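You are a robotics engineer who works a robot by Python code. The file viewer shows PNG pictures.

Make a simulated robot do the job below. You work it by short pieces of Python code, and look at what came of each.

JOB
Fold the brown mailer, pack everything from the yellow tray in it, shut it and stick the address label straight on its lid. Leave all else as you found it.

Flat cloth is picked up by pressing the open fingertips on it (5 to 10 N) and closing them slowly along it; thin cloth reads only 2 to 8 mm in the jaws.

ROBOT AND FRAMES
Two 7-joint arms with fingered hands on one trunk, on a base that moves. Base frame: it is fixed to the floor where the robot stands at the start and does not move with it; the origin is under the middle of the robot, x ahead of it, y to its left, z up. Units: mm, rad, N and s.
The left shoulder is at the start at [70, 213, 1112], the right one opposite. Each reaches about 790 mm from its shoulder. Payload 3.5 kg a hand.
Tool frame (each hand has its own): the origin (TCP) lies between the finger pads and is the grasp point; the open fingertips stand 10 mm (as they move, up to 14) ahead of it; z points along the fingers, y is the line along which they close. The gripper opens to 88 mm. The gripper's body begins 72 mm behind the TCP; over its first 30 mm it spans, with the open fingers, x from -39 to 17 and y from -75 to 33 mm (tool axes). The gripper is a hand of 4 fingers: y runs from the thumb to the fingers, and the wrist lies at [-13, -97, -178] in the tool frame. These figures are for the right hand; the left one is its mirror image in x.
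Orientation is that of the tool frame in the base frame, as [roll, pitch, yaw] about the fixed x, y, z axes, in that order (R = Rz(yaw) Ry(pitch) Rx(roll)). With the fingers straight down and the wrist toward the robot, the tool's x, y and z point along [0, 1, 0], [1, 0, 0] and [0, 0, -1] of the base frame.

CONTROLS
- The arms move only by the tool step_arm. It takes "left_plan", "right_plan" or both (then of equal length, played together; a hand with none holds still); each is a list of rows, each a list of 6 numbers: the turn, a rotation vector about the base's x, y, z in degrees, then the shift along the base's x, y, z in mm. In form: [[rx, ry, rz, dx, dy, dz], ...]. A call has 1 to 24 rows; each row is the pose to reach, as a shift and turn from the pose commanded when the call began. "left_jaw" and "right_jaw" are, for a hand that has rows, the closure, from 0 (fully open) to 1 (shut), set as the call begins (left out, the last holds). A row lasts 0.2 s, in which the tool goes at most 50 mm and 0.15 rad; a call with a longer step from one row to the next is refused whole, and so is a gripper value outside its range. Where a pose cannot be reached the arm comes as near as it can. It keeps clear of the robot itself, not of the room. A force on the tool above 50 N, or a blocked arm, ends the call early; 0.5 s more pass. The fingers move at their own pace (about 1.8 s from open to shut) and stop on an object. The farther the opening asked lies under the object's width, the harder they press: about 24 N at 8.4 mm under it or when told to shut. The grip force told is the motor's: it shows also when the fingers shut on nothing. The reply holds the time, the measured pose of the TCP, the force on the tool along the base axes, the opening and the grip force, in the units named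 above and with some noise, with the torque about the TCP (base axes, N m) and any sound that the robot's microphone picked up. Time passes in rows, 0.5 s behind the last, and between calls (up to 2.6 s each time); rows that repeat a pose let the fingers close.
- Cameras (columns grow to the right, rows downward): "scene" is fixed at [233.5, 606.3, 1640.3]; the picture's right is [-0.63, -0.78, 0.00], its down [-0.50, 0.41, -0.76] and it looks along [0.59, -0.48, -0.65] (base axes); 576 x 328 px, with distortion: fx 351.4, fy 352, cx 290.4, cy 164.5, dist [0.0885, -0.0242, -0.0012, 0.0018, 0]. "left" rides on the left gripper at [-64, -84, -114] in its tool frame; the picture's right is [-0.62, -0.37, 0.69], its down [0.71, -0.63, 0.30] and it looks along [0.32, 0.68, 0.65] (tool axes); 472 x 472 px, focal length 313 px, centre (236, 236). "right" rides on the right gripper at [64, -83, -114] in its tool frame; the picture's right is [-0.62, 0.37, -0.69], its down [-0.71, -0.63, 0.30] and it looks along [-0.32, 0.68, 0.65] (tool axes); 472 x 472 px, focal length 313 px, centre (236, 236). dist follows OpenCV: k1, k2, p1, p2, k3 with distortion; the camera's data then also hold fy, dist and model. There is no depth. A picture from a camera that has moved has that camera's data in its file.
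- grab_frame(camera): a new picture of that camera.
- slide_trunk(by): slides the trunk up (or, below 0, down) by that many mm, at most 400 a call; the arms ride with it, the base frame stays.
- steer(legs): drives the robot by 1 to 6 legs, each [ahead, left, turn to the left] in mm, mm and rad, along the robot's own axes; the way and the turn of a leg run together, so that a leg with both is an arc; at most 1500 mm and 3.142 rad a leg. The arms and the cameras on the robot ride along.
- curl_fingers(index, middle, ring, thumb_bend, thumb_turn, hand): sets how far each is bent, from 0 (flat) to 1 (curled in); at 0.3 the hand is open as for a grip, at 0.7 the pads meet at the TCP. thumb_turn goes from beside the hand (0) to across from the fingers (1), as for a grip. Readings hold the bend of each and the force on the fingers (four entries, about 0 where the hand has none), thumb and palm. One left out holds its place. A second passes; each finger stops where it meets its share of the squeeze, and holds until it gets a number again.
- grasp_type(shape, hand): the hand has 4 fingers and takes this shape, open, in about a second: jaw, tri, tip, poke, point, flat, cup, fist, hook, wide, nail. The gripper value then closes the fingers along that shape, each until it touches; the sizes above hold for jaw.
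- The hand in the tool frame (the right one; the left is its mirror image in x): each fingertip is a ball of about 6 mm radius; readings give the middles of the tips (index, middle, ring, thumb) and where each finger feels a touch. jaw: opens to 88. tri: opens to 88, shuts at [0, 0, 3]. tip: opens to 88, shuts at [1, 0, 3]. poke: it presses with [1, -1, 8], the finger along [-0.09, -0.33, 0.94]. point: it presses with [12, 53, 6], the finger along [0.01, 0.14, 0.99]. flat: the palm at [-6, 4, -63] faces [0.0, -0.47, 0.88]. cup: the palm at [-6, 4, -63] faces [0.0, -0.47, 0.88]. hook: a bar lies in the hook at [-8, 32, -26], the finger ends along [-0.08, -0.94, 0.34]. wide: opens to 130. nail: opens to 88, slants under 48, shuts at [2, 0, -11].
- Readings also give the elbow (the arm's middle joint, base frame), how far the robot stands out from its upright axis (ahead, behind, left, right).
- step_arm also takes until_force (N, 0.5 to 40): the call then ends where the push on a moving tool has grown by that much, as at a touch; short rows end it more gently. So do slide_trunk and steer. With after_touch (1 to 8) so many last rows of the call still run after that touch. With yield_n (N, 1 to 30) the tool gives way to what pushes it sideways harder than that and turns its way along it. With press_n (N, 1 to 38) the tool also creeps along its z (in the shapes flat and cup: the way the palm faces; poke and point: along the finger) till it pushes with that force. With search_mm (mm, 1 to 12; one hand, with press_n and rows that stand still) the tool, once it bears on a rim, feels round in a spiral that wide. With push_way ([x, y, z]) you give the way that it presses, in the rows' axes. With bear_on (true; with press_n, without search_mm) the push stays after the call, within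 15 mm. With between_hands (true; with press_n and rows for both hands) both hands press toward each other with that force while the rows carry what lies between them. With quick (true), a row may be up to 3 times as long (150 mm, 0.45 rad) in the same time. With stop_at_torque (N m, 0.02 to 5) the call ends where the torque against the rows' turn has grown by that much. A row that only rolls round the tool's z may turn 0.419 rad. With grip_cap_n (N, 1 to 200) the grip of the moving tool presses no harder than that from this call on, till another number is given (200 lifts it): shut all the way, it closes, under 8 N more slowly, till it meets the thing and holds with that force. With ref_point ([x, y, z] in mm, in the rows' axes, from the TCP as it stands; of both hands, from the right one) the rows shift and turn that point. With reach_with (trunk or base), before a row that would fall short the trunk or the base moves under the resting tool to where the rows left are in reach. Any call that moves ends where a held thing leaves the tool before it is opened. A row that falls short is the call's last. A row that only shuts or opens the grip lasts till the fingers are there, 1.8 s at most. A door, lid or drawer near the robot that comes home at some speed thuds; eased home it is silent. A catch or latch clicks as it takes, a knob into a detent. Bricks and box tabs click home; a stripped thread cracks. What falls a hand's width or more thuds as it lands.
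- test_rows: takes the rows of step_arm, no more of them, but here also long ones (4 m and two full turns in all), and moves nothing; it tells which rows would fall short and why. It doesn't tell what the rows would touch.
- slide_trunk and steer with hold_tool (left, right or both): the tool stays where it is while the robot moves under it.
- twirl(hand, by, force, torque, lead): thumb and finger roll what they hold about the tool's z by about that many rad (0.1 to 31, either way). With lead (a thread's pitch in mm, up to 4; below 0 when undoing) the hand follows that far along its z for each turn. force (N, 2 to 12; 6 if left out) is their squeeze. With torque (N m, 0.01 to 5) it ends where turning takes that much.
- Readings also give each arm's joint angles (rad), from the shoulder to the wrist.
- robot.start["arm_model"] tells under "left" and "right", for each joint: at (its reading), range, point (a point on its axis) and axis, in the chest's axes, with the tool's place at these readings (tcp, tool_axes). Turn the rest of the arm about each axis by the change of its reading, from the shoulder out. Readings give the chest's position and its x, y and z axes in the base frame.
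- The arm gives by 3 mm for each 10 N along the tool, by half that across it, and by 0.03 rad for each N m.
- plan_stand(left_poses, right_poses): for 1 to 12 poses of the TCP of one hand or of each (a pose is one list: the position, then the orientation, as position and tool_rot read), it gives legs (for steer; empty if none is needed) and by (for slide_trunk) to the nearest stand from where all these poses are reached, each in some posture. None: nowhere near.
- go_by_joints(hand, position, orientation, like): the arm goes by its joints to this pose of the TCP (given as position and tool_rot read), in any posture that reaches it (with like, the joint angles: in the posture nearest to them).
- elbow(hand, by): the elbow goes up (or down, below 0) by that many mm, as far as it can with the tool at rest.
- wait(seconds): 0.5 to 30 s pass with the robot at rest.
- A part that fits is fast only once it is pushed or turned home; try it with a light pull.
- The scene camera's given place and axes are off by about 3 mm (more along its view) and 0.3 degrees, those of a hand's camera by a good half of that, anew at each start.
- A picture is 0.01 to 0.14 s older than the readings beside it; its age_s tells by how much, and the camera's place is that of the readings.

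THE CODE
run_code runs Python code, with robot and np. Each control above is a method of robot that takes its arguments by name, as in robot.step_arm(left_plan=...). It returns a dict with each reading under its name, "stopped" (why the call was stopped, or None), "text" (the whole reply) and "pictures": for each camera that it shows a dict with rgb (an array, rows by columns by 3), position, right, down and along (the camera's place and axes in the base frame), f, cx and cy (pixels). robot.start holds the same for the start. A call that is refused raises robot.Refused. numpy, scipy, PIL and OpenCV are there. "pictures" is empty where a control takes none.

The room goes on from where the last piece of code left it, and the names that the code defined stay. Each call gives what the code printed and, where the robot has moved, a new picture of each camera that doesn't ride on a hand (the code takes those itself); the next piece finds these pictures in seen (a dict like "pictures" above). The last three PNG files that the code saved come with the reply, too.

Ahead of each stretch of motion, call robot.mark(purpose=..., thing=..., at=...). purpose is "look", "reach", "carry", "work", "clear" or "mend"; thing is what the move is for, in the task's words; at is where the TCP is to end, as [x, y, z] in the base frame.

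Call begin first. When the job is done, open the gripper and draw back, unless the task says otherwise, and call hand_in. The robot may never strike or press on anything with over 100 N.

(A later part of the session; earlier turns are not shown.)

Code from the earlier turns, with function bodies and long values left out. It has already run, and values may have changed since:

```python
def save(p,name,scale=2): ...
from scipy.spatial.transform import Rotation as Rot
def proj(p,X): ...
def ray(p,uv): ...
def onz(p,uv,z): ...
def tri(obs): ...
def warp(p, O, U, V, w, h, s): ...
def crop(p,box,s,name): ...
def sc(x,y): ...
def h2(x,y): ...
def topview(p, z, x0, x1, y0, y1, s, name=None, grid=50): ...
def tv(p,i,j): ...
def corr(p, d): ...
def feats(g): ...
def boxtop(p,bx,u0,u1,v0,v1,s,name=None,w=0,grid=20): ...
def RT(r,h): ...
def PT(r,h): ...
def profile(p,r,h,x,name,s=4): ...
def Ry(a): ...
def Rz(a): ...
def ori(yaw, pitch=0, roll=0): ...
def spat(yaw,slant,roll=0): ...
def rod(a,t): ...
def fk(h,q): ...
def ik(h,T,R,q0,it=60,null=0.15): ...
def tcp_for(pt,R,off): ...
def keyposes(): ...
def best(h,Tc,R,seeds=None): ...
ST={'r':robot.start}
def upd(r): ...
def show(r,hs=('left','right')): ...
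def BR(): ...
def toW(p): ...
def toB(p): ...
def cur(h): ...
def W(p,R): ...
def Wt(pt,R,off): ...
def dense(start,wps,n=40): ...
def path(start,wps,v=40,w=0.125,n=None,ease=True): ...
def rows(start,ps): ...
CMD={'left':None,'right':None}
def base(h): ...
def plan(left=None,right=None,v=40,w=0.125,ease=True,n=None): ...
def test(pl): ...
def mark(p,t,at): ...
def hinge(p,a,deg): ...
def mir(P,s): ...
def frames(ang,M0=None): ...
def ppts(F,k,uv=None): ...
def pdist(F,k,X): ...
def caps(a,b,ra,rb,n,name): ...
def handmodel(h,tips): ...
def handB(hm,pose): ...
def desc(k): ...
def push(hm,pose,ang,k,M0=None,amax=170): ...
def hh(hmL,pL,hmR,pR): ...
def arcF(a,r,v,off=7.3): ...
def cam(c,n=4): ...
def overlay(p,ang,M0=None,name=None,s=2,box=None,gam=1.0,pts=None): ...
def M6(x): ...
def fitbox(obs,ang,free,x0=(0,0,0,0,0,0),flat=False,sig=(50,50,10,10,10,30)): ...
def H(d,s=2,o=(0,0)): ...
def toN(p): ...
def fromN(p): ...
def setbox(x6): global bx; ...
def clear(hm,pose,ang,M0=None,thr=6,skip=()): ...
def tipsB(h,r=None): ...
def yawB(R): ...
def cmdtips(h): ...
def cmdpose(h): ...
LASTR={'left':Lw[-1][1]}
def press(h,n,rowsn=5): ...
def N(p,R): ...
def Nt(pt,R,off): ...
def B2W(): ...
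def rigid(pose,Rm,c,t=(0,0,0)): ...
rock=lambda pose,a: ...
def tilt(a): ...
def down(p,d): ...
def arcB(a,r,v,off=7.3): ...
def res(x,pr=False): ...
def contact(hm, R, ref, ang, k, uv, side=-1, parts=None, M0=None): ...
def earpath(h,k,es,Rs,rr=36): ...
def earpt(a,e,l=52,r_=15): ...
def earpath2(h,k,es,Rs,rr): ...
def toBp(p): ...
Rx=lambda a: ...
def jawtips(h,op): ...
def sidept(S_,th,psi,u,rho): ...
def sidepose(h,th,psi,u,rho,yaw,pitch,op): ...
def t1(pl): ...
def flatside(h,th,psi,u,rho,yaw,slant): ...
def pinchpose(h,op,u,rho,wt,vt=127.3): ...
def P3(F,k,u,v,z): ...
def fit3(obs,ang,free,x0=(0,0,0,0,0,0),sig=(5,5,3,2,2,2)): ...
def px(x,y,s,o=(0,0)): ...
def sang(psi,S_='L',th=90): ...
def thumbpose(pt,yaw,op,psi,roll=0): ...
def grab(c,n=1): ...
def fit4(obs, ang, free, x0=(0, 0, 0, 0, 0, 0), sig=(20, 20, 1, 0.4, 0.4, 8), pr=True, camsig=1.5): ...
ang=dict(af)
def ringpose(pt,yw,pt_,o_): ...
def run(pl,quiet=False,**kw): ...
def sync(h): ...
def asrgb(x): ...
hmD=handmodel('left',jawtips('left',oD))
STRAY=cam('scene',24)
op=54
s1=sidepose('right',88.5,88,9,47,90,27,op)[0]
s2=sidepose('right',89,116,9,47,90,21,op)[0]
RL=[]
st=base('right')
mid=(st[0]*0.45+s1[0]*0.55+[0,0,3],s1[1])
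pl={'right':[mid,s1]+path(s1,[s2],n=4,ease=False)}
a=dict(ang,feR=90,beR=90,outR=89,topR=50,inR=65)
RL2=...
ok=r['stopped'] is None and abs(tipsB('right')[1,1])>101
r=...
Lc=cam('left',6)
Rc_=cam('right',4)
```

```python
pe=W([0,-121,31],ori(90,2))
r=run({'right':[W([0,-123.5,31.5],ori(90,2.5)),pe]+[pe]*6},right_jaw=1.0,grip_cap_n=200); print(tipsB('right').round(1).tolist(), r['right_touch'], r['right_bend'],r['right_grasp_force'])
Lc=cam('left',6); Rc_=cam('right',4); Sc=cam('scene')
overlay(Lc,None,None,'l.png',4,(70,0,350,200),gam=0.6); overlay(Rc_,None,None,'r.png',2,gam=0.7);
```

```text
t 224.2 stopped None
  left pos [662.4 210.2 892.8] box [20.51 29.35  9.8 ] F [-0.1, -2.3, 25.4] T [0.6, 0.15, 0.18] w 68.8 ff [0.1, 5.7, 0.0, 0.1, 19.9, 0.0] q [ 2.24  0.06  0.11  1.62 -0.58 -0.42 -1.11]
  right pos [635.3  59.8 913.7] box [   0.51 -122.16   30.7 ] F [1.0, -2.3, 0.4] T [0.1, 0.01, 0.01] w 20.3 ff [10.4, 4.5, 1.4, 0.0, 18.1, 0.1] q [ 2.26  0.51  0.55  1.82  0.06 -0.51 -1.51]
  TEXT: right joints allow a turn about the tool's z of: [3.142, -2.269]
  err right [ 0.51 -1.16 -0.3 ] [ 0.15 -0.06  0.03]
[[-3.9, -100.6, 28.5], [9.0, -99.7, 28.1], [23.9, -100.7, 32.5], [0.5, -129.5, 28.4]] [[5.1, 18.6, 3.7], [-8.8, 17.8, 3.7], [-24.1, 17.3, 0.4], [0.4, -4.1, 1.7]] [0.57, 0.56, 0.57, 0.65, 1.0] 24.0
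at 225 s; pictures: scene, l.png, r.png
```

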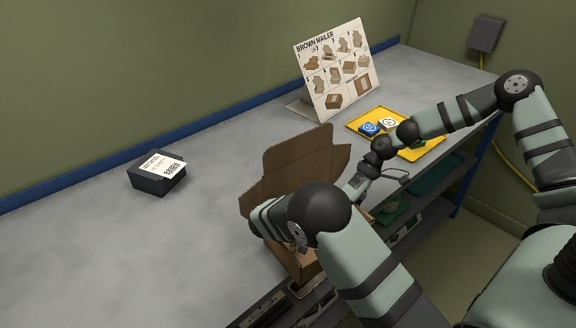

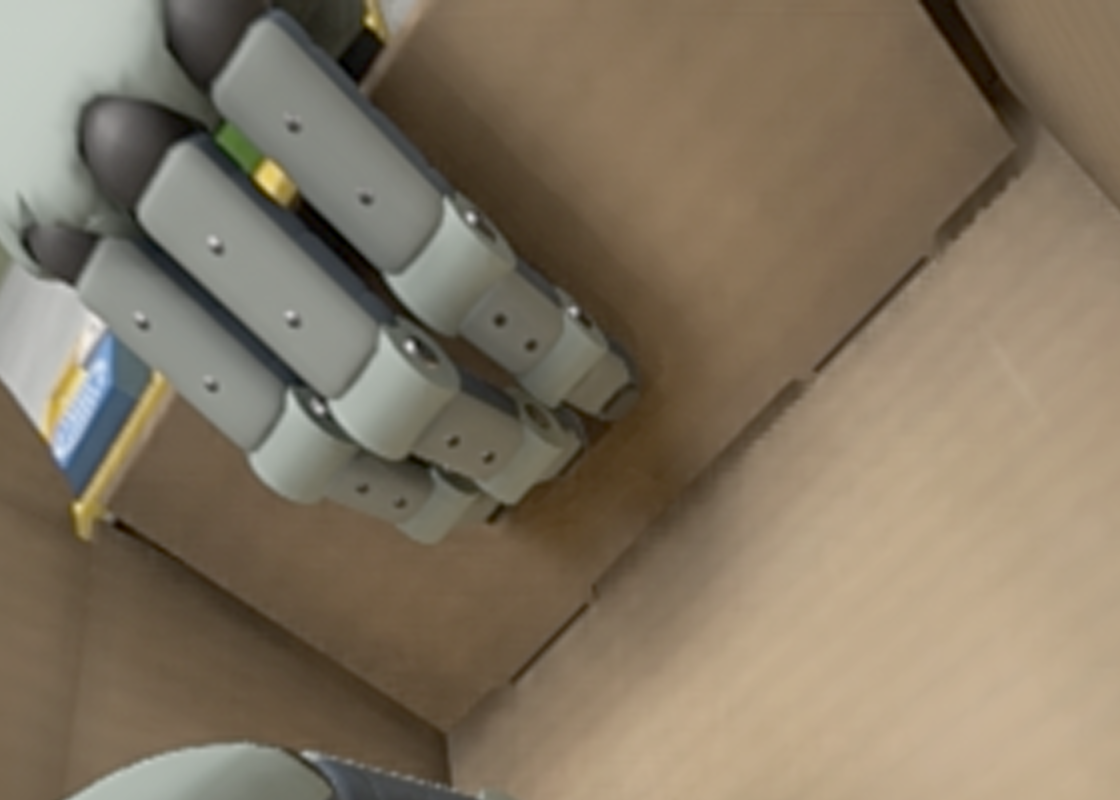

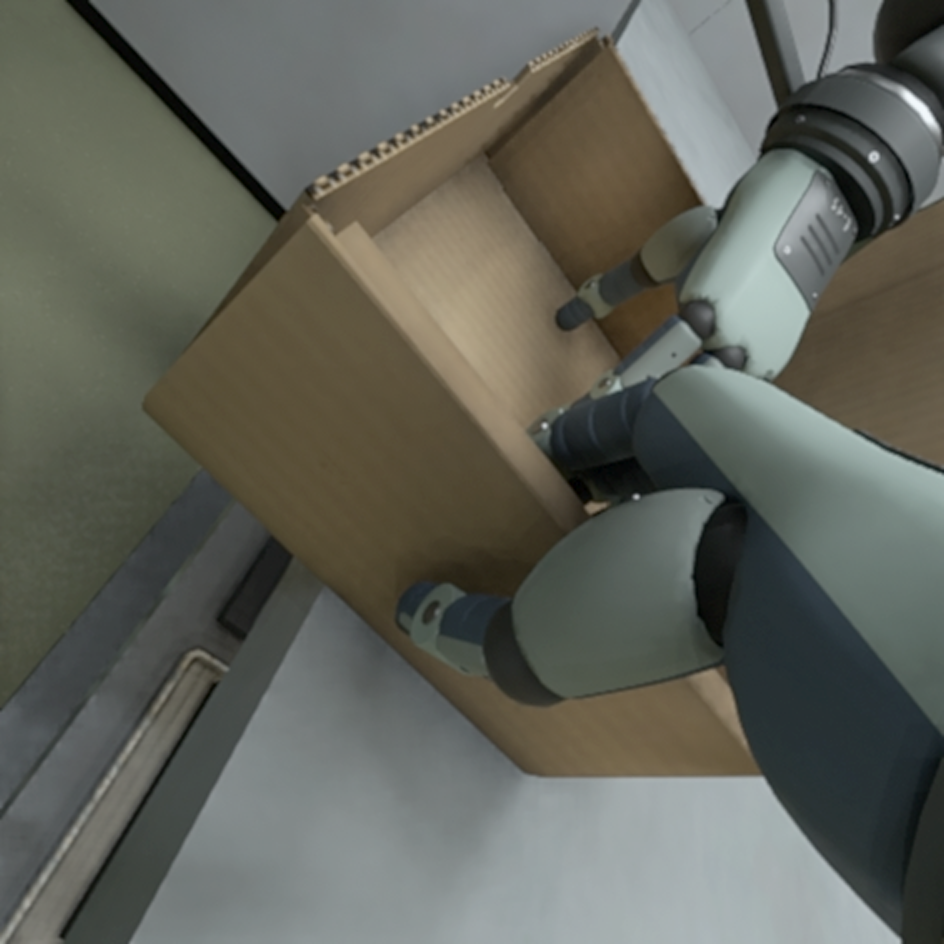

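```python
b=base('right'); c=toW([0,-126,28.5]); ax=BR()@np.array([1.,0,0])
rw=[rigid(b,Rot.from_rotvec(ax*np.radians(13*k)).as_matrix(),c,[0,0,3*k]) for k in (0.25,0.5,0.75,1,1,1,1)]
print((BR().T@rw[-1][1]).round(2), toB(rw[-1][0]))
r=run({'right':rw}); print(tipsB('right').round(1).tolist(), r['right_touch'], r['right_bend'],r['right_grasp_force'])
Lc=cam('left',6); Rc_=cam('right',4)
overlay(Lc,None,None,'l.png',4,(70,0,350,200),gam=0.6); overlay(Rc_,None,None,'r.png',2,gam=0.7);
```

```text
[[-1.    0.    0.  ]
 [ 0.    0.97  0.26]
 [ 0.    0.26 -0.97]] [  -0.   -121.69   35.06]
t 226.9 stopped None
  left pos [663.3 210.9 892.5] box [21.37 30.09  9.5 ] F [-0.8, 1.0, 24.5] T [0.37, 0.0, 0.06] w 72.3 ff [0.0, 10.0, 0.1, 0.0, 15.5, 0.1] q [ 2.24  0.07  0.1   1.62 -0.59 -0.42 -1.11]
  right pos [635.4  58.  912.8] box [   0.7  -123.96   29.8 ] F [-1.1, -3.1, -7.3] T [-0.21, 0.02, 0.05] w 13.3 ff [9.6, 3.2, 2.1, 0.0, 18.8, 0.1] q [ 2.17  0.66  0.55  1.83 -0.09 -0.52 -1.59]
  TEXT: right joints allow a turn about the tool's z of: [5.236, -2.269]
  err right [ 0.7  -2.27 -5.26] [-0.69  0.21 -0.09]
[[-3.9, -109.1, 31.8], [9.5, -108.2, 32.2], [23.9, -108.9, 33.9], [-0.5, -124.9, 29.1]] [[6.1, 11.4, 1.1], [-8.5, 11.4, 1.3], [-23.1, 12.2, -1.0], [0.2, 1.4, 1.6]] [0.63, 0.62, 0.61, 0.73, 1.0] 24.1
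at 227 s; pictures: scene, l.png, r.png
```

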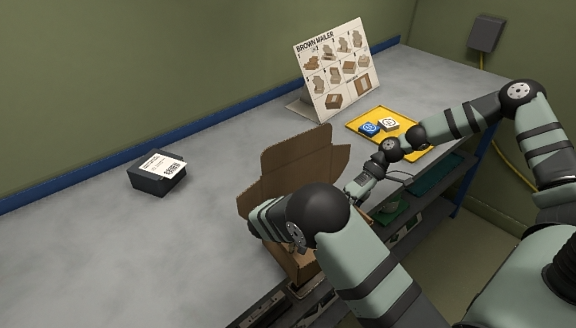

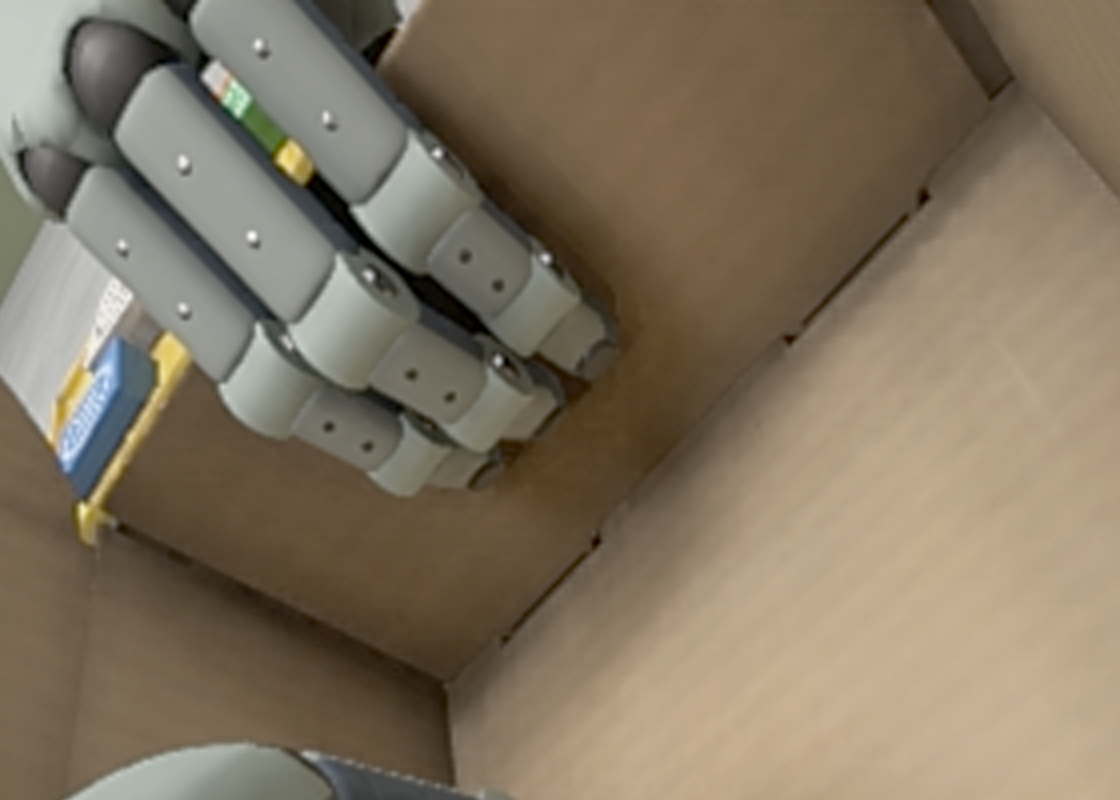

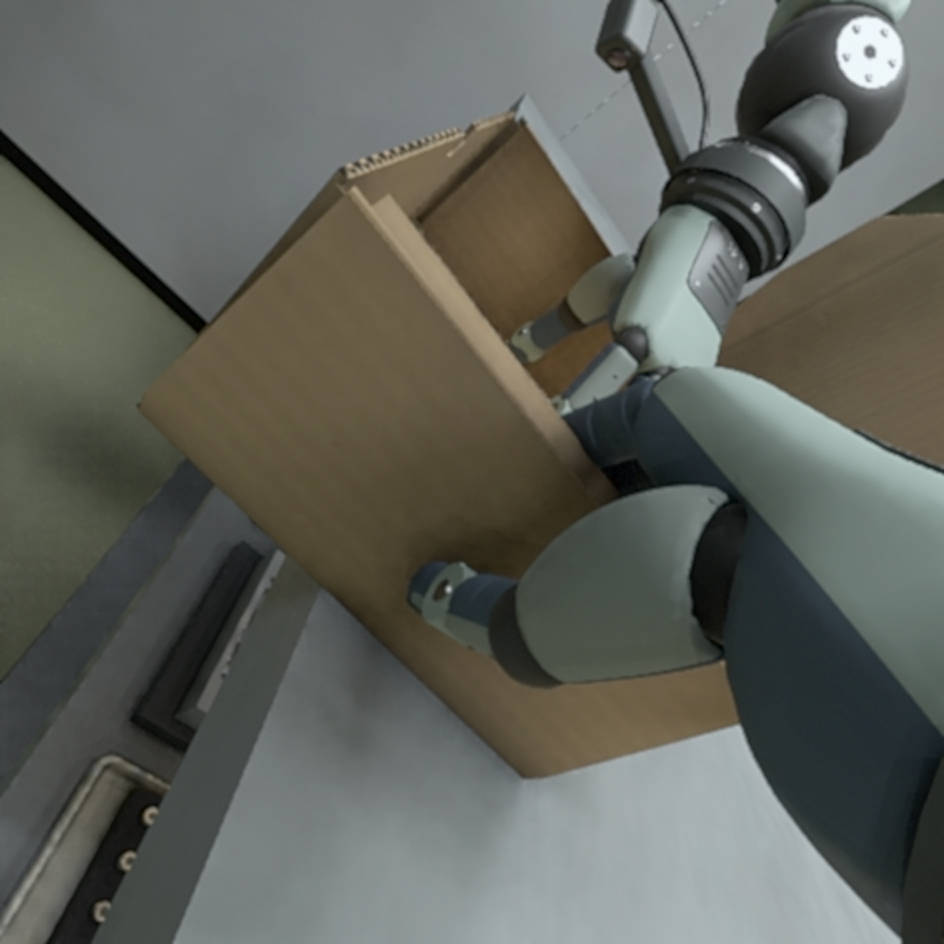

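```python
mark('work','right inner wall tabs of the brown mailer',W([0,-124.5,12],ori(90,5.5))[0])
r=upd(robot.curl_fingers(thumb_bend=0.58,hand='right')); show(r,('right',)); print(tipsB('right').round(1).tolist(), r['right_touch'],r['right_bend'])
rw=[W([0,-123.5,30],ori(90,11.5)),W([0,-124.5,24],ori(90,8)),W([0,-125,18],ori(90,5.5))]
r=run({'right':rw}); print(tipsB('right').round(1).tolist(), r['right_touch'])
r=upd(robot.step_arm(right_plan=[[0]*6]*5,press_n=25,push_way=[0,0,-1])); CMD['right']=None; show(r); print(tipsB('right').round(1).tolist(), r['right_touch'])
Lc=cam('left',6); Rc_=cam('right',4)
overlay(Lc,None,None,'l.png',4,(70,0,350,200),gam=0.6); overlay(Rc_,None,None,'r.png',2,gam=0.7);
```

```text
t 228.8 stopped None
  right pos [635.9  61.3 918.3] box [   1.04 -120.64   35.3 ] F [-0.7, 1.6, 0.4] T [0.01, -0.01, -0.01] w 21.0 ff [0.6, 0.0, 0.1, 0.0, 0.0, 0.1] q [ 2.18  0.67  0.55  1.83 -0.1  -0.52 -1.58]
[[-3.6, -105.8, 37.5], [9.8, -104.9, 37.9], [24.2, -105.5, 39.7], [3.1, -139.2, 28.0]] [[5.2, 10.9, 0.5], None, None, None] [0.63, 0.62, 0.61, 0.59, 1.0]
t 229.8 stopped None
  left pos [663.6 210.9 892.2] box [21.67 30.1   9.2 ] F [0.7, -1.2, 23.2] T [0.32, 0.04, -0.01] w 72.0 ff [0.1, 8.9, 0.1, 0.1, 15.0, 0.0] q [ 2.24  0.06  0.1   1.62 -0.59 -0.42 -1.11]
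  right pos [634.3  59.2 900.9] box [  -0.46 -122.81   17.9 ] F [0.5, 2.3, 1.3] T [0.03, 0.0, 0.01] w 22.0 ff [1.2, 0.6, 0.5, 0.1, 0.0, 0.0] q [ 2.21  0.55  0.53  1.83 -0.   -0.49 -1.55]
  TEXT: right joints allow a turn about the tool's z of: [3.491, -2.269] | heard: click, click
  err right [-0.46  2.19 -0.1 ] [ 0.09 -0.06  0.03]
[[-4.8, -106.5, 17.1], [8.3, -106.8, 17.9], [22.7, -107.2, 19.8], [1.6, -142.3, 13.7]] [[5.1, 11.2, 2.3], [-9.4, 11.3, 1.9], [-22.4, 10.9, 0.5], None]
t 231.3 stopped None
  left pos [662.8 212.  892.2] box [20.82 31.16  9.2 ] F [-1.1, 0.3, 27.1] T [0.34, 0.09, 0.02] w 68.9 ff [3.7, 6.4, 0.0, 0.0, 16.6, 0.1] q [ 2.23  0.07  0.1   1.61 -0.59 -0.43 -1.11]
  right pos [635.6  61.3 893.7] box [   0.74 -120.65   10.7 ] F [-0.9, -1.5, 22.7] T [0.25, 0.03, -0.05] w 21.4 ff [0.1, 0.0, 0.0, 0.0, 0.0, 22.1] q [ 2.18  0.55  0.53  1.81 -0.03 -0.48 -1.57]
  TEXT: right joints allow a turn about the tool's z of: [3.665, -2.269]
Traceback (most recent call last):
  File "code120", line 5, in <module>
    r=upd(robot.step_arm(right_plan=[[0]*6]*5,press_n=25,push_way=[0,0,-1])); CMD['right']=None; show(r); print(tipsB('right').round(1).tolist(), r['right_touch'])
                                                                                                                                                  ~^^^^^^^^^^^^^^^
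KeyError: 'right_touch'
at 231 s; pictures: scene
```

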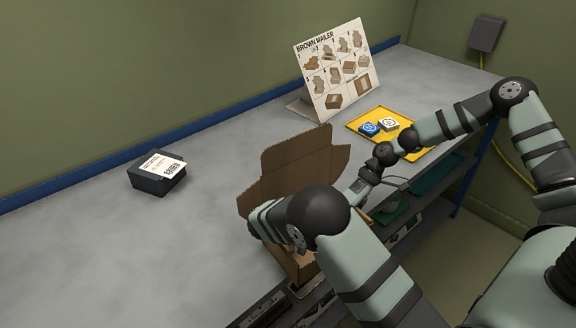

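```python
LASTR['right']=rw[-1][1]
Lc=cam('left',6); Rc_=cam('right',6); Sc=cam('scene',8)
ang.update(feR=90,beR=90,outR=90,topR=90,inR=90,front=86,back=86.5,lid=1)
overlay(Lc,ang,None,'l.png',2,gam=0.7); overlay(Rc_,ang,None,'r.png',2,gam=0.7); overlay(Sc,ang,None,'s.png',5,(180,100,420,328));
```

```text
at 231 s; pictures: l.png, r.png, s.png
```

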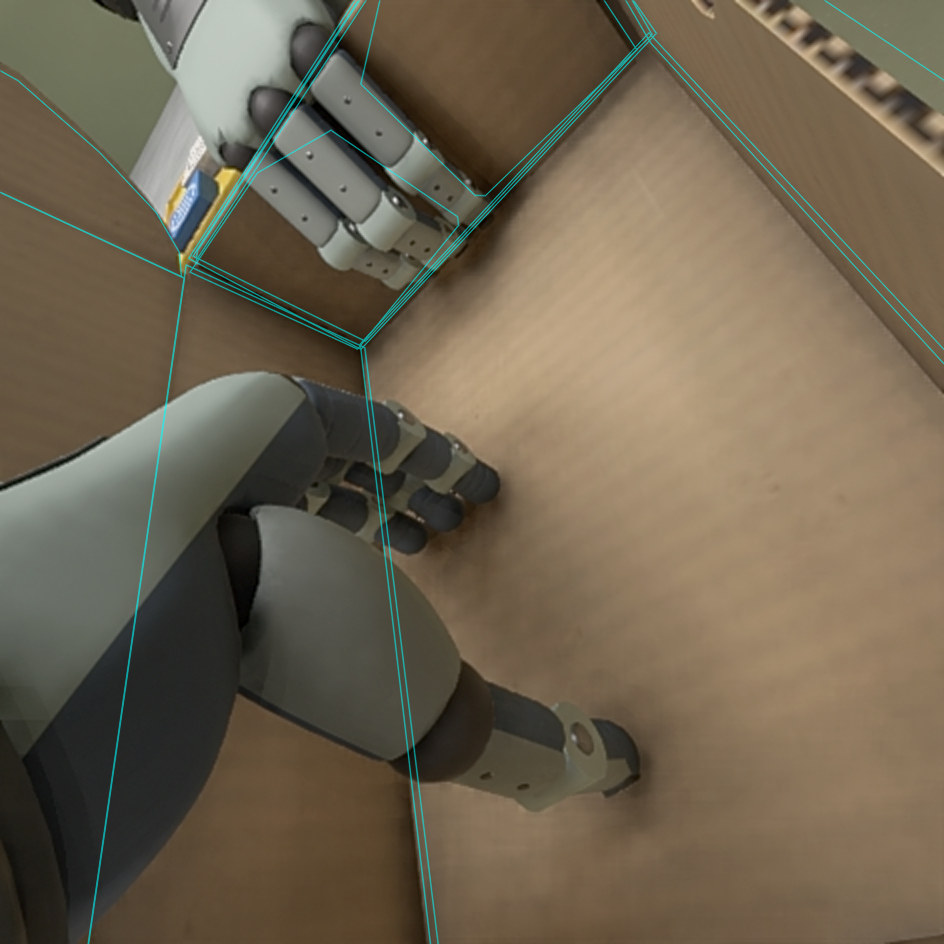

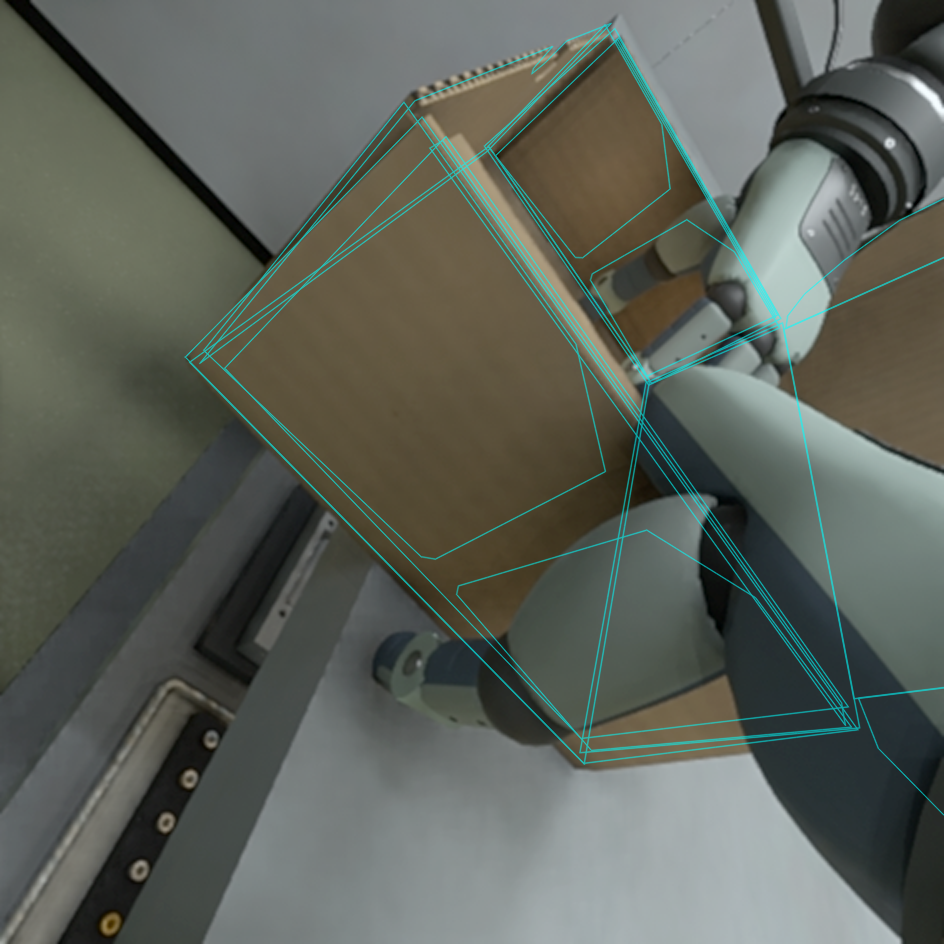

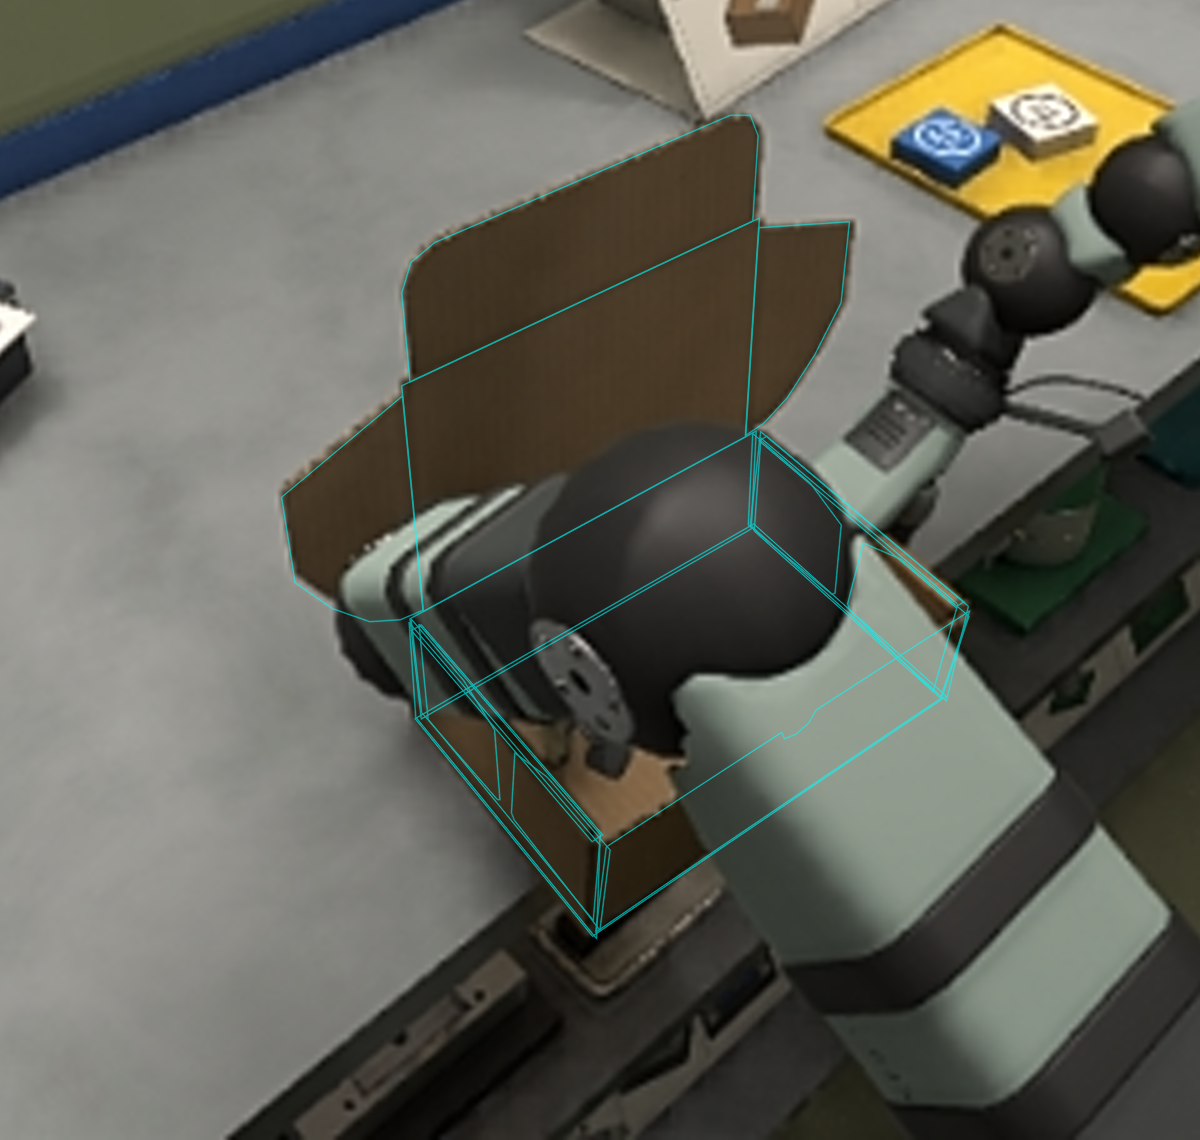

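```python
hmLc=handmodel('left','shut'); hmRc=handmodel('right','shut')
def flappath(h,specs,a0=None):
    S_='L' if h=='left' else 'R'; s=1 if h=='left' else -1; hm=hmLc if h=='left' else hmRc; out=[]
    for phi,aa,d,yaw,pit in specs:
        a=dict(a0 or ang); a['dust'+S_]=phi
        p=contact(hm,ori(-s*yaw,pit),np.array([s*4,0,4.]),a,'dust'+S_,(152.15+aa,s*(107.2+d))); out.append(p)
        print(phi,toB(p[0]).round(0),clear(hm,p,a,thr=6))
    return out
spF=[(-6,74,57,88,58),(20,73,55,88,58),(45,72,50,88,58),(70,72,45,88,58),(95,72,43,88,58),(120,72,48,84,58)]
FL=flappath('left',spF)
sync('left')
pre=[W([15,38,60],ori(-75,3)),W([15,70,112],ori(-78,12)),W([40,165,135],ori(-84,42)),W([78,192,143],ori(-88,58)),W([101,182,146],ori(-88,58))]
pl=plan(left=pre,v=36)
for p in pl['left']: print(toB(p[0]).round(0),clear(hmLc,p,ang,thr=12),clear(hmD,p,ang,thr=5))
print(t1(plan(left=pre+FL,v=25)))
def tuckpose(phi,rho,v,yaw,pit,a0=None,off=(0,0,3)):
    a=dict(a0 or ang,tuck=phi); F=frames(a); p=(F['tuck']@np.array([300.35+rho,v,-1.3,1]))[:3]
    return Wt(p,ori(yaw,pit),off),a
for yaw in (0,-15,-25):
  for p0,p1 in ((25,80),(20,70),(15,60)):
    TW=[tuckpose(phi,52,55,yaw,pit)[0] for phi,pit in ((0,p0),(25,p0+(p1-p0)*.55),(55,p0+(p1-p0)*.85),(90,p1),(118,p1))]
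    print(yaw,p0,p1,t1(plan(left=pre+FL+[W([30,175,200],ori(-70,50)),W([40,110,310],ori(yaw-20,p0+5))]+TW,v=30)))
```

```text
-6 [110. 165. 149.] ['dustL:index1 -0@(261,175)']
20 [ 78. 168. 149.] ['dustL:index -0@(252,174)']
45 [ 56. 157. 149.] ['dustL:index -0@(229,162)']
70 [ 42. 138. 150.] ['dustL:index -0@(229,160)']
95 [ 37. 116. 150.] ['dustL:middle -0@(230,146)']
120 [ 31.  98. 150.] ['dustL:ring -0@(232,138)']
sync left meas-cmd [ 3.3 -2.2 13.8]
[16. 34. 15.] ['base:thumb 6@(15,40)', 'bench:thumb 9'] ['base:thumb 4@(6,74)']
[15. 37. 51.] [] []
[15. 47. 85.] [] []
[ 15.  69. 112.] [] []
[ 17.  94. 121.] [] []
[ 22. 118. 126.] [] []
[ 29. 141. 130.] [] []
[ 37. 160. 134.] [] []
[ 47. 174. 137.] ['dustL:ring1 4@(253,176)'] ['dustL:ring1 4@(269,169)']
[ 59. 185. 140.] ['dustL:ring 4@(223,183)'] ['dustL:ring -6@(260,171)']
[ 87. 190. 144.] ['dustL:index 5@(226,184)'] ['dustL:index -4@(255,164)']
[101. 182. 146.] ['dustL:index 5@(232,178)'] ['dustL:index -0@(267,173)']
(20, "left hand would fall short: row 13, 14 (row 13: the arm would meet the robot's body; short by 11.0 mm and 0.017 rad; another posture of the arm reaches the last pose; with reach_with the robot looks for a place from which the rows are in reach)")
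0 25 80 (41, "left hand would fall short: row 8 (row 8: the arm would meet the robot's body; short by 20.0 mm and 0.017 rad; another posture of the arm reaches the last pose; with reach_with the robot looks for a place from which the rows are in reach)")
0 20 70 (40, 'left hand would fall short: row 8, 23, 24 (row 8: the arm is stretched; short by 18.0 mm and 0.017 rad; another posture of the arm reaches the last pose; with reach_with the robot looks for a place from which the rows are in reach)')
0 15 60 (40, 'left hand would fall short: row 8, 24 (row 8: the arm is stretched; short by 16.0 mm and 0.017 rad; another posture of the arm reaches the last pose; with reach_with the robot looks for a place from which the rows are in reach)')
-15 25 80 (39, 'left hand would fall short: row 8 (row 8: the arm is stretched; short by 17.0 mm and 0.017 rad; another posture of the arm reaches the last pose; with reach_with the robot looks for a place from which the rows are in reach)')
-15 20 70 (39, 'left hand would fall short: row 8 (row 8: the arm is stretched; short by 12.0 mm and 0.017 rad; another posture of the arm reaches the last pose; with reach_with the robot looks for a place from which the rows are in reach)')
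-15 15 60 (38, "left hand would fall short: row 8 (row 8: the arm would meet the robot's body; short by 8.0 mm and 0.017 rad; another posture of the arm reaches the last pose; with reach_with the robot looks for a place from which the rows are in reach)")
-25 25 80 (38, "left hand would fall short: row 8 (row 8: the arm would meet the robot's body; short by 8.0 mm and 0.017 rad; another posture of the arm reaches the last pose; with reach_with the robot looks for a place from which the rows are in reach)")
-25 20 70 (37, 'left hand would fall short: row 8 (row 8: the arm is stretched; short by 11.0 mm and 0.035 rad; another posture of the arm reaches the last pose; with reach_with the robot looks for a place from which the rows are in reach)')
-25 15 60 (37, "left hand would fall short: row 8 (row 8: the arm would meet the robot's body; short by 9.0 mm and 0.035 rad; another posture of the arm reaches the last pose; with reach_with the robot looks for a place from which the rows are in reach)")
at 231 s; pictures: scene
```

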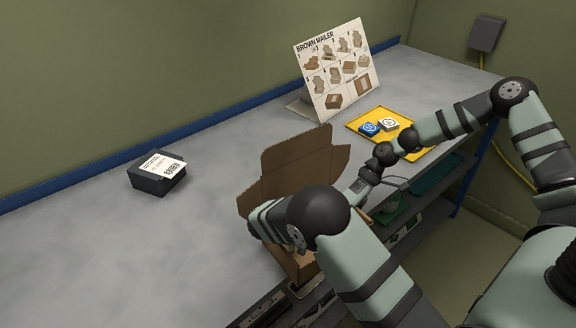

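```python
for yw,pit in ((80,45),(72,48),(76,40)):
    print('---',yw,pit)
    spF=[(-6,44,57,yw,pit),(20,44,55,yw,pit),(45,44,49,yw,pit),(70,44,44,yw,pit),(95,44,42,yw,pit),(120,44,47,yw+4,pit)]
    FL=flappath('left',spF)
    pre=[W([15,38,60],ori(-75,3)),W([12,75,108],ori(-76,12)),W([25,165,118],ori(-yw,35)),W([70,203,120],ori(-yw,pit)),W([106,190,120],ori(-yw,pit))]
    pl=plan(left=pre+FL[:1],v=25)
    for p in pl['left'][3:]:
        c=clear(hmLc,p,ang,thr=8)
        if c: print('   ',toB(p[0]).round(0),c)
    print(t1(plan(left=pre+FL,v=25)))
```

```text
--- 80 45
-6 [113. 163. 119.] ['dustL:index1 -0@(243,175)']
20 [ 81. 169. 121.] ['dustL:index1 -0@(233,169)']
45 [ 57. 156. 122.] ['dustL:index1 -0@(233,168)']
70 [ 42. 138. 123.] ['dustL:index -0@(201,157)']
95 [ 36. 119. 123.] ['dustL:middle1 -0@(238,146)']
120 [ 30. 101. 123.] ['dustL:ring1 -0@(238,136)']
    [113. 163. 119.] ['dustL:index1 6@(249,178)']
(20, 'every row is in reach')
--- 72 48
-6 [116. 162. 119.] ['dustL:index1 -0@(247,179)']
20 [ 81. 168. 121.] ['dustL:index1 -0@(238,175)']
45 [ 57. 156. 122.] ['dustL:index1 -0@(233,168)']
70 [ 42. 138. 122.] ['dustL:index -0@(201,156)']
95 [ 36. 117. 123.] ['dustL:index -0@(201,157)']
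120 [ 31.  97. 123.] ['dustL:ring -0@(204,137)']
    [116. 162. 119.] ['dustL:index1 6@(247,178)']
(21, 'every row is in reach')
--- 76 40
-6 [116. 162. 120.] ['dustL:index1 -0@(256,178)']
20 [ 82. 169. 121.] ['dustL:index1 -0@(245,175)']
45 [ 58. 158. 122.] ['dustL:index1 -0@(233,164)']
70 [ 43. 139. 123.] ['dustL:index1 -0@(233,163)']
95 [ 35. 122. 123.] ['dustL:middle1 -0@(237,145)']
120 [ 29. 102. 123.] ['dustL:ring1 -0@(238,136)']
    [116. 162. 120.] ['dustL:index1 6@(261,181)']
(21, 'every row is in reach')
at 231 s; pictures: scene
```

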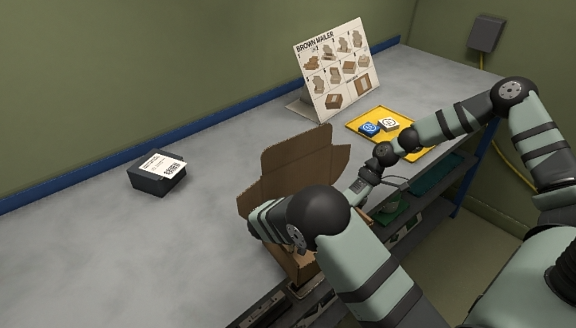

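```python
sync('right')
spF=[(-5,27,56,80,45),(20,27,54,80,45),(45,27,48,80,45),(70,27,44,80,45),(95,27,42,80,45),(120,27,46,84,45)]
FR=flappath('right',spF)
pre=[W([0,-123,55],ori(89,7)),W([8,-135,98],ori(86,14)),W([35,-180,104],ori(82,32)),W([76,-204,103],ori(80,45)),W([108,-190,103],ori(80,45))]
post=[FR[3],W([35,-175,112],ori(80,42))]
pl=plan(right=pre+FR[:1],v=25)
for p in pl['right']:
    c=clear(hmRc,p,ang,thr=8)
    if c: print('   ',toB(p[0]).round(0),c)
print(t1(plan(right=pre+FR+post,v=25)))
# tray items from the clear scene picture
overlay(STRAY,None,None,'s.png',10,(340,100,455,170))
```

```text
sync right meas-cmd [ 1.3  2.7 13.2]
-5 [ 111. -163.  102.] ['dustR:index1 -0@(232,-179)']
20 [  80. -168.  104.] ['dustR:index1 -0@(221,-173)']
45 [  57. -156.  105.] ['dustR:index1 -0@(216,-167)']
70 [  41. -138.  106.] ['dustR:index -0@(188,-158)']
95 [  35. -119.  106.] ['dustR:middle1 -0@(221,-146)']
120 [  30. -101.  106.] ['dustR:ring1 -0@(221,-135)']
    [  -0. -123.   11.] ['base:index 2@(-5,-117)', 'feR:index -6@(-85,-187)', 'beR:ring -6@(90,-170)', 'outR:index -6@(-5,-128)', 'topR:palm -7@(27,-204)', 'inR:palm -7@(27,-196)', 'bench:thumb 4']
    [  -0. -123.   35.] ['feR:index -5@(-114,-189)', 'beR:ring -6@(114,-171)', 'outR:middle -6@(9,-152)', 'topR:index1 -1@(-9,-208)', 'inR:index -7@(-6,-229)']
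    [   0. -123.   58.] ['feR:index -3@(-133,-191)', 'beR:ring -6@(138,-172)', 'outR:middle -6@(9,-176)', 'topR:index -4@(-6,-203)', 'inR:index -7@(-6,-204)']
    [   3. -127.   82.] ['outR:index -0@(-2,-199)', 'topR:index -1@(-2,-191)', 'inR:index 3@(-2,-194)']
    [ 111. -163.  102.] ['dustR:index1 5@(232,-178)']
(21, 'every row is in reach')
at 231 s; pictures: scene, s.png
```

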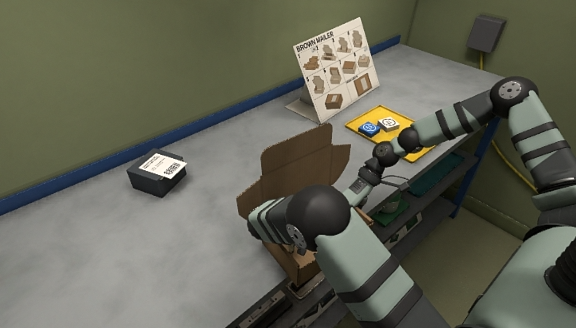

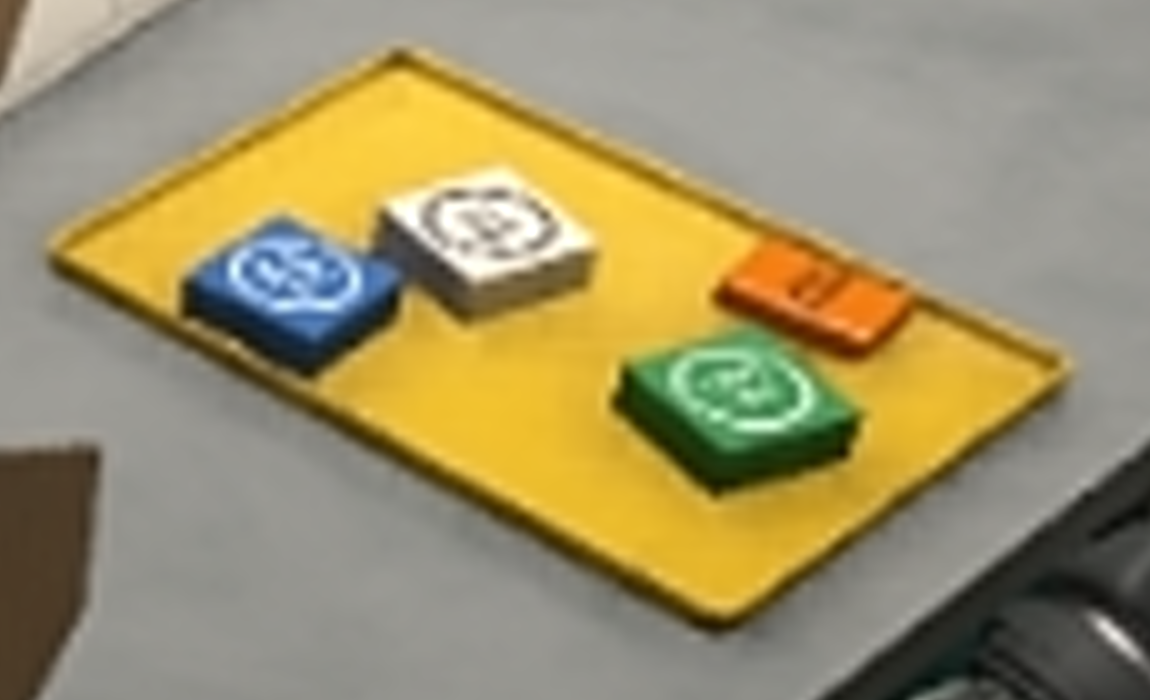

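```python
_h=hmRc; hmRc=handmodel('right',np.array(ST['r']['right_fingertips'])); FR=flappath('right',spF)
pre=[W([0,-123,55],ori(89,7)),W([6,-130,98],ori(86,14)),W([35,-182,106],ori(82,32)),W([76,-207,103],ori(80,45)),W([110,-193,102],ori(80,45))]
for p in plan(right=pre+FR[:1],v=20)['right'][2:]:
    c=clear(hmRc,p,ang,thr=6)
    if c: print('   ',toB(p[0]).round(0),c)
hmRc=_h
post=[FR[3],W([35,-178,114],ori(80,42))]
A_=path(base('right'),pre+FR[:1],v=32,w=0.125)+path(FR[0],FR[1:],v=17,w=0.1)
B_=path(FR[-1],post,v=25)
print(t1({'right':A_+B_}))
mark('work','right dust flap of the brown mailer',FR[-1][0])
r=run({'right':A_+B_})
Lc=cam('left',4); Rc_=cam('right',4); Sc=cam('scene',6); a=dict(ang,dustR=60)
overlay(Lc,a,None,'l.png',2,gam=0.7); overlay(Rc_,a,None,'r.png',2,gam=0.7); overlay(Sc,a,None,'s.png',5,(180,100,420,328));
```

```text
-5 [ 112. -163.  102.] ['dustR:index1 -0@(234,-176)']
20 [  81. -168.  104.] ['dustR:index1 -0@(223,-163)']
45 [  59. -158.  105.] ['dustR:index1 -0@(223,-162)']
70 [  43. -142.  105.] ['dustR:index -0@(190,-155)']
95 [  35. -124.  106.] ['dustR:middle1 -0@(229,-146)']
120 [  27. -105.  106.] ['dustR:ring -0@(194,-139)']
    [  -0. -123.   46.] ['feR:index 0@(-118,-190)', 'beR:ring 0@(122,-171)', 'outR:index 2@(-5,-165)', 'inR:index -3@(-5,-229)']
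    [   0. -123.   64.] ['feR:index 1@(-137,-192)', 'beR:ring -1@(141,-172)', 'outR:index 2@(-4,-184)', 'topR:ring -0@(24,-206)', 'inR:index -4@(-4,-210)']
    [   2. -126.   83.] ['outR:index 5@(-2,-203)', 'topR:index 2@(-2,-201)', 'inR:index 3@(-2,-190)']
    [ 112. -163.  102.] ['dustR:index1 5@(234,-175)']
(25, 'every row is in reach')
t 237.5 stopped None
  left pos [663.8 209.7 892.2] box [21.93 28.91  9.2 ] F [-0.7, -1.9, 25.8] T [0.5, 0.08, -0.01] w 70.1 ff [0.0, 8.4, 0.0, 0.1, 17.5, 0.1] q [ 2.24  0.06  0.1   1.62 -0.59 -0.42 -1.11]
  right pos [667.3   1.9 998.9] box [  35.2  -178.49  115.9 ] F [0.4, 0.2, 0.1] T [0.02, 0.04, 0.01] w 20.8 ff [0.0, 0.0, 0.0, 0.0, 0.0, 0.0] q [ 2.12  1.04  0.62  1.78 -0.39 -0.66 -1.51]
  TEXT: right joints allow a turn about the tool's z of: [5.411, -2.443]
  err right [ 0.2  -0.49  1.9 ] [-0.04 -0.05  0.4 ]
at 237 s; pictures: scene, l.png, r.png, s.png
```

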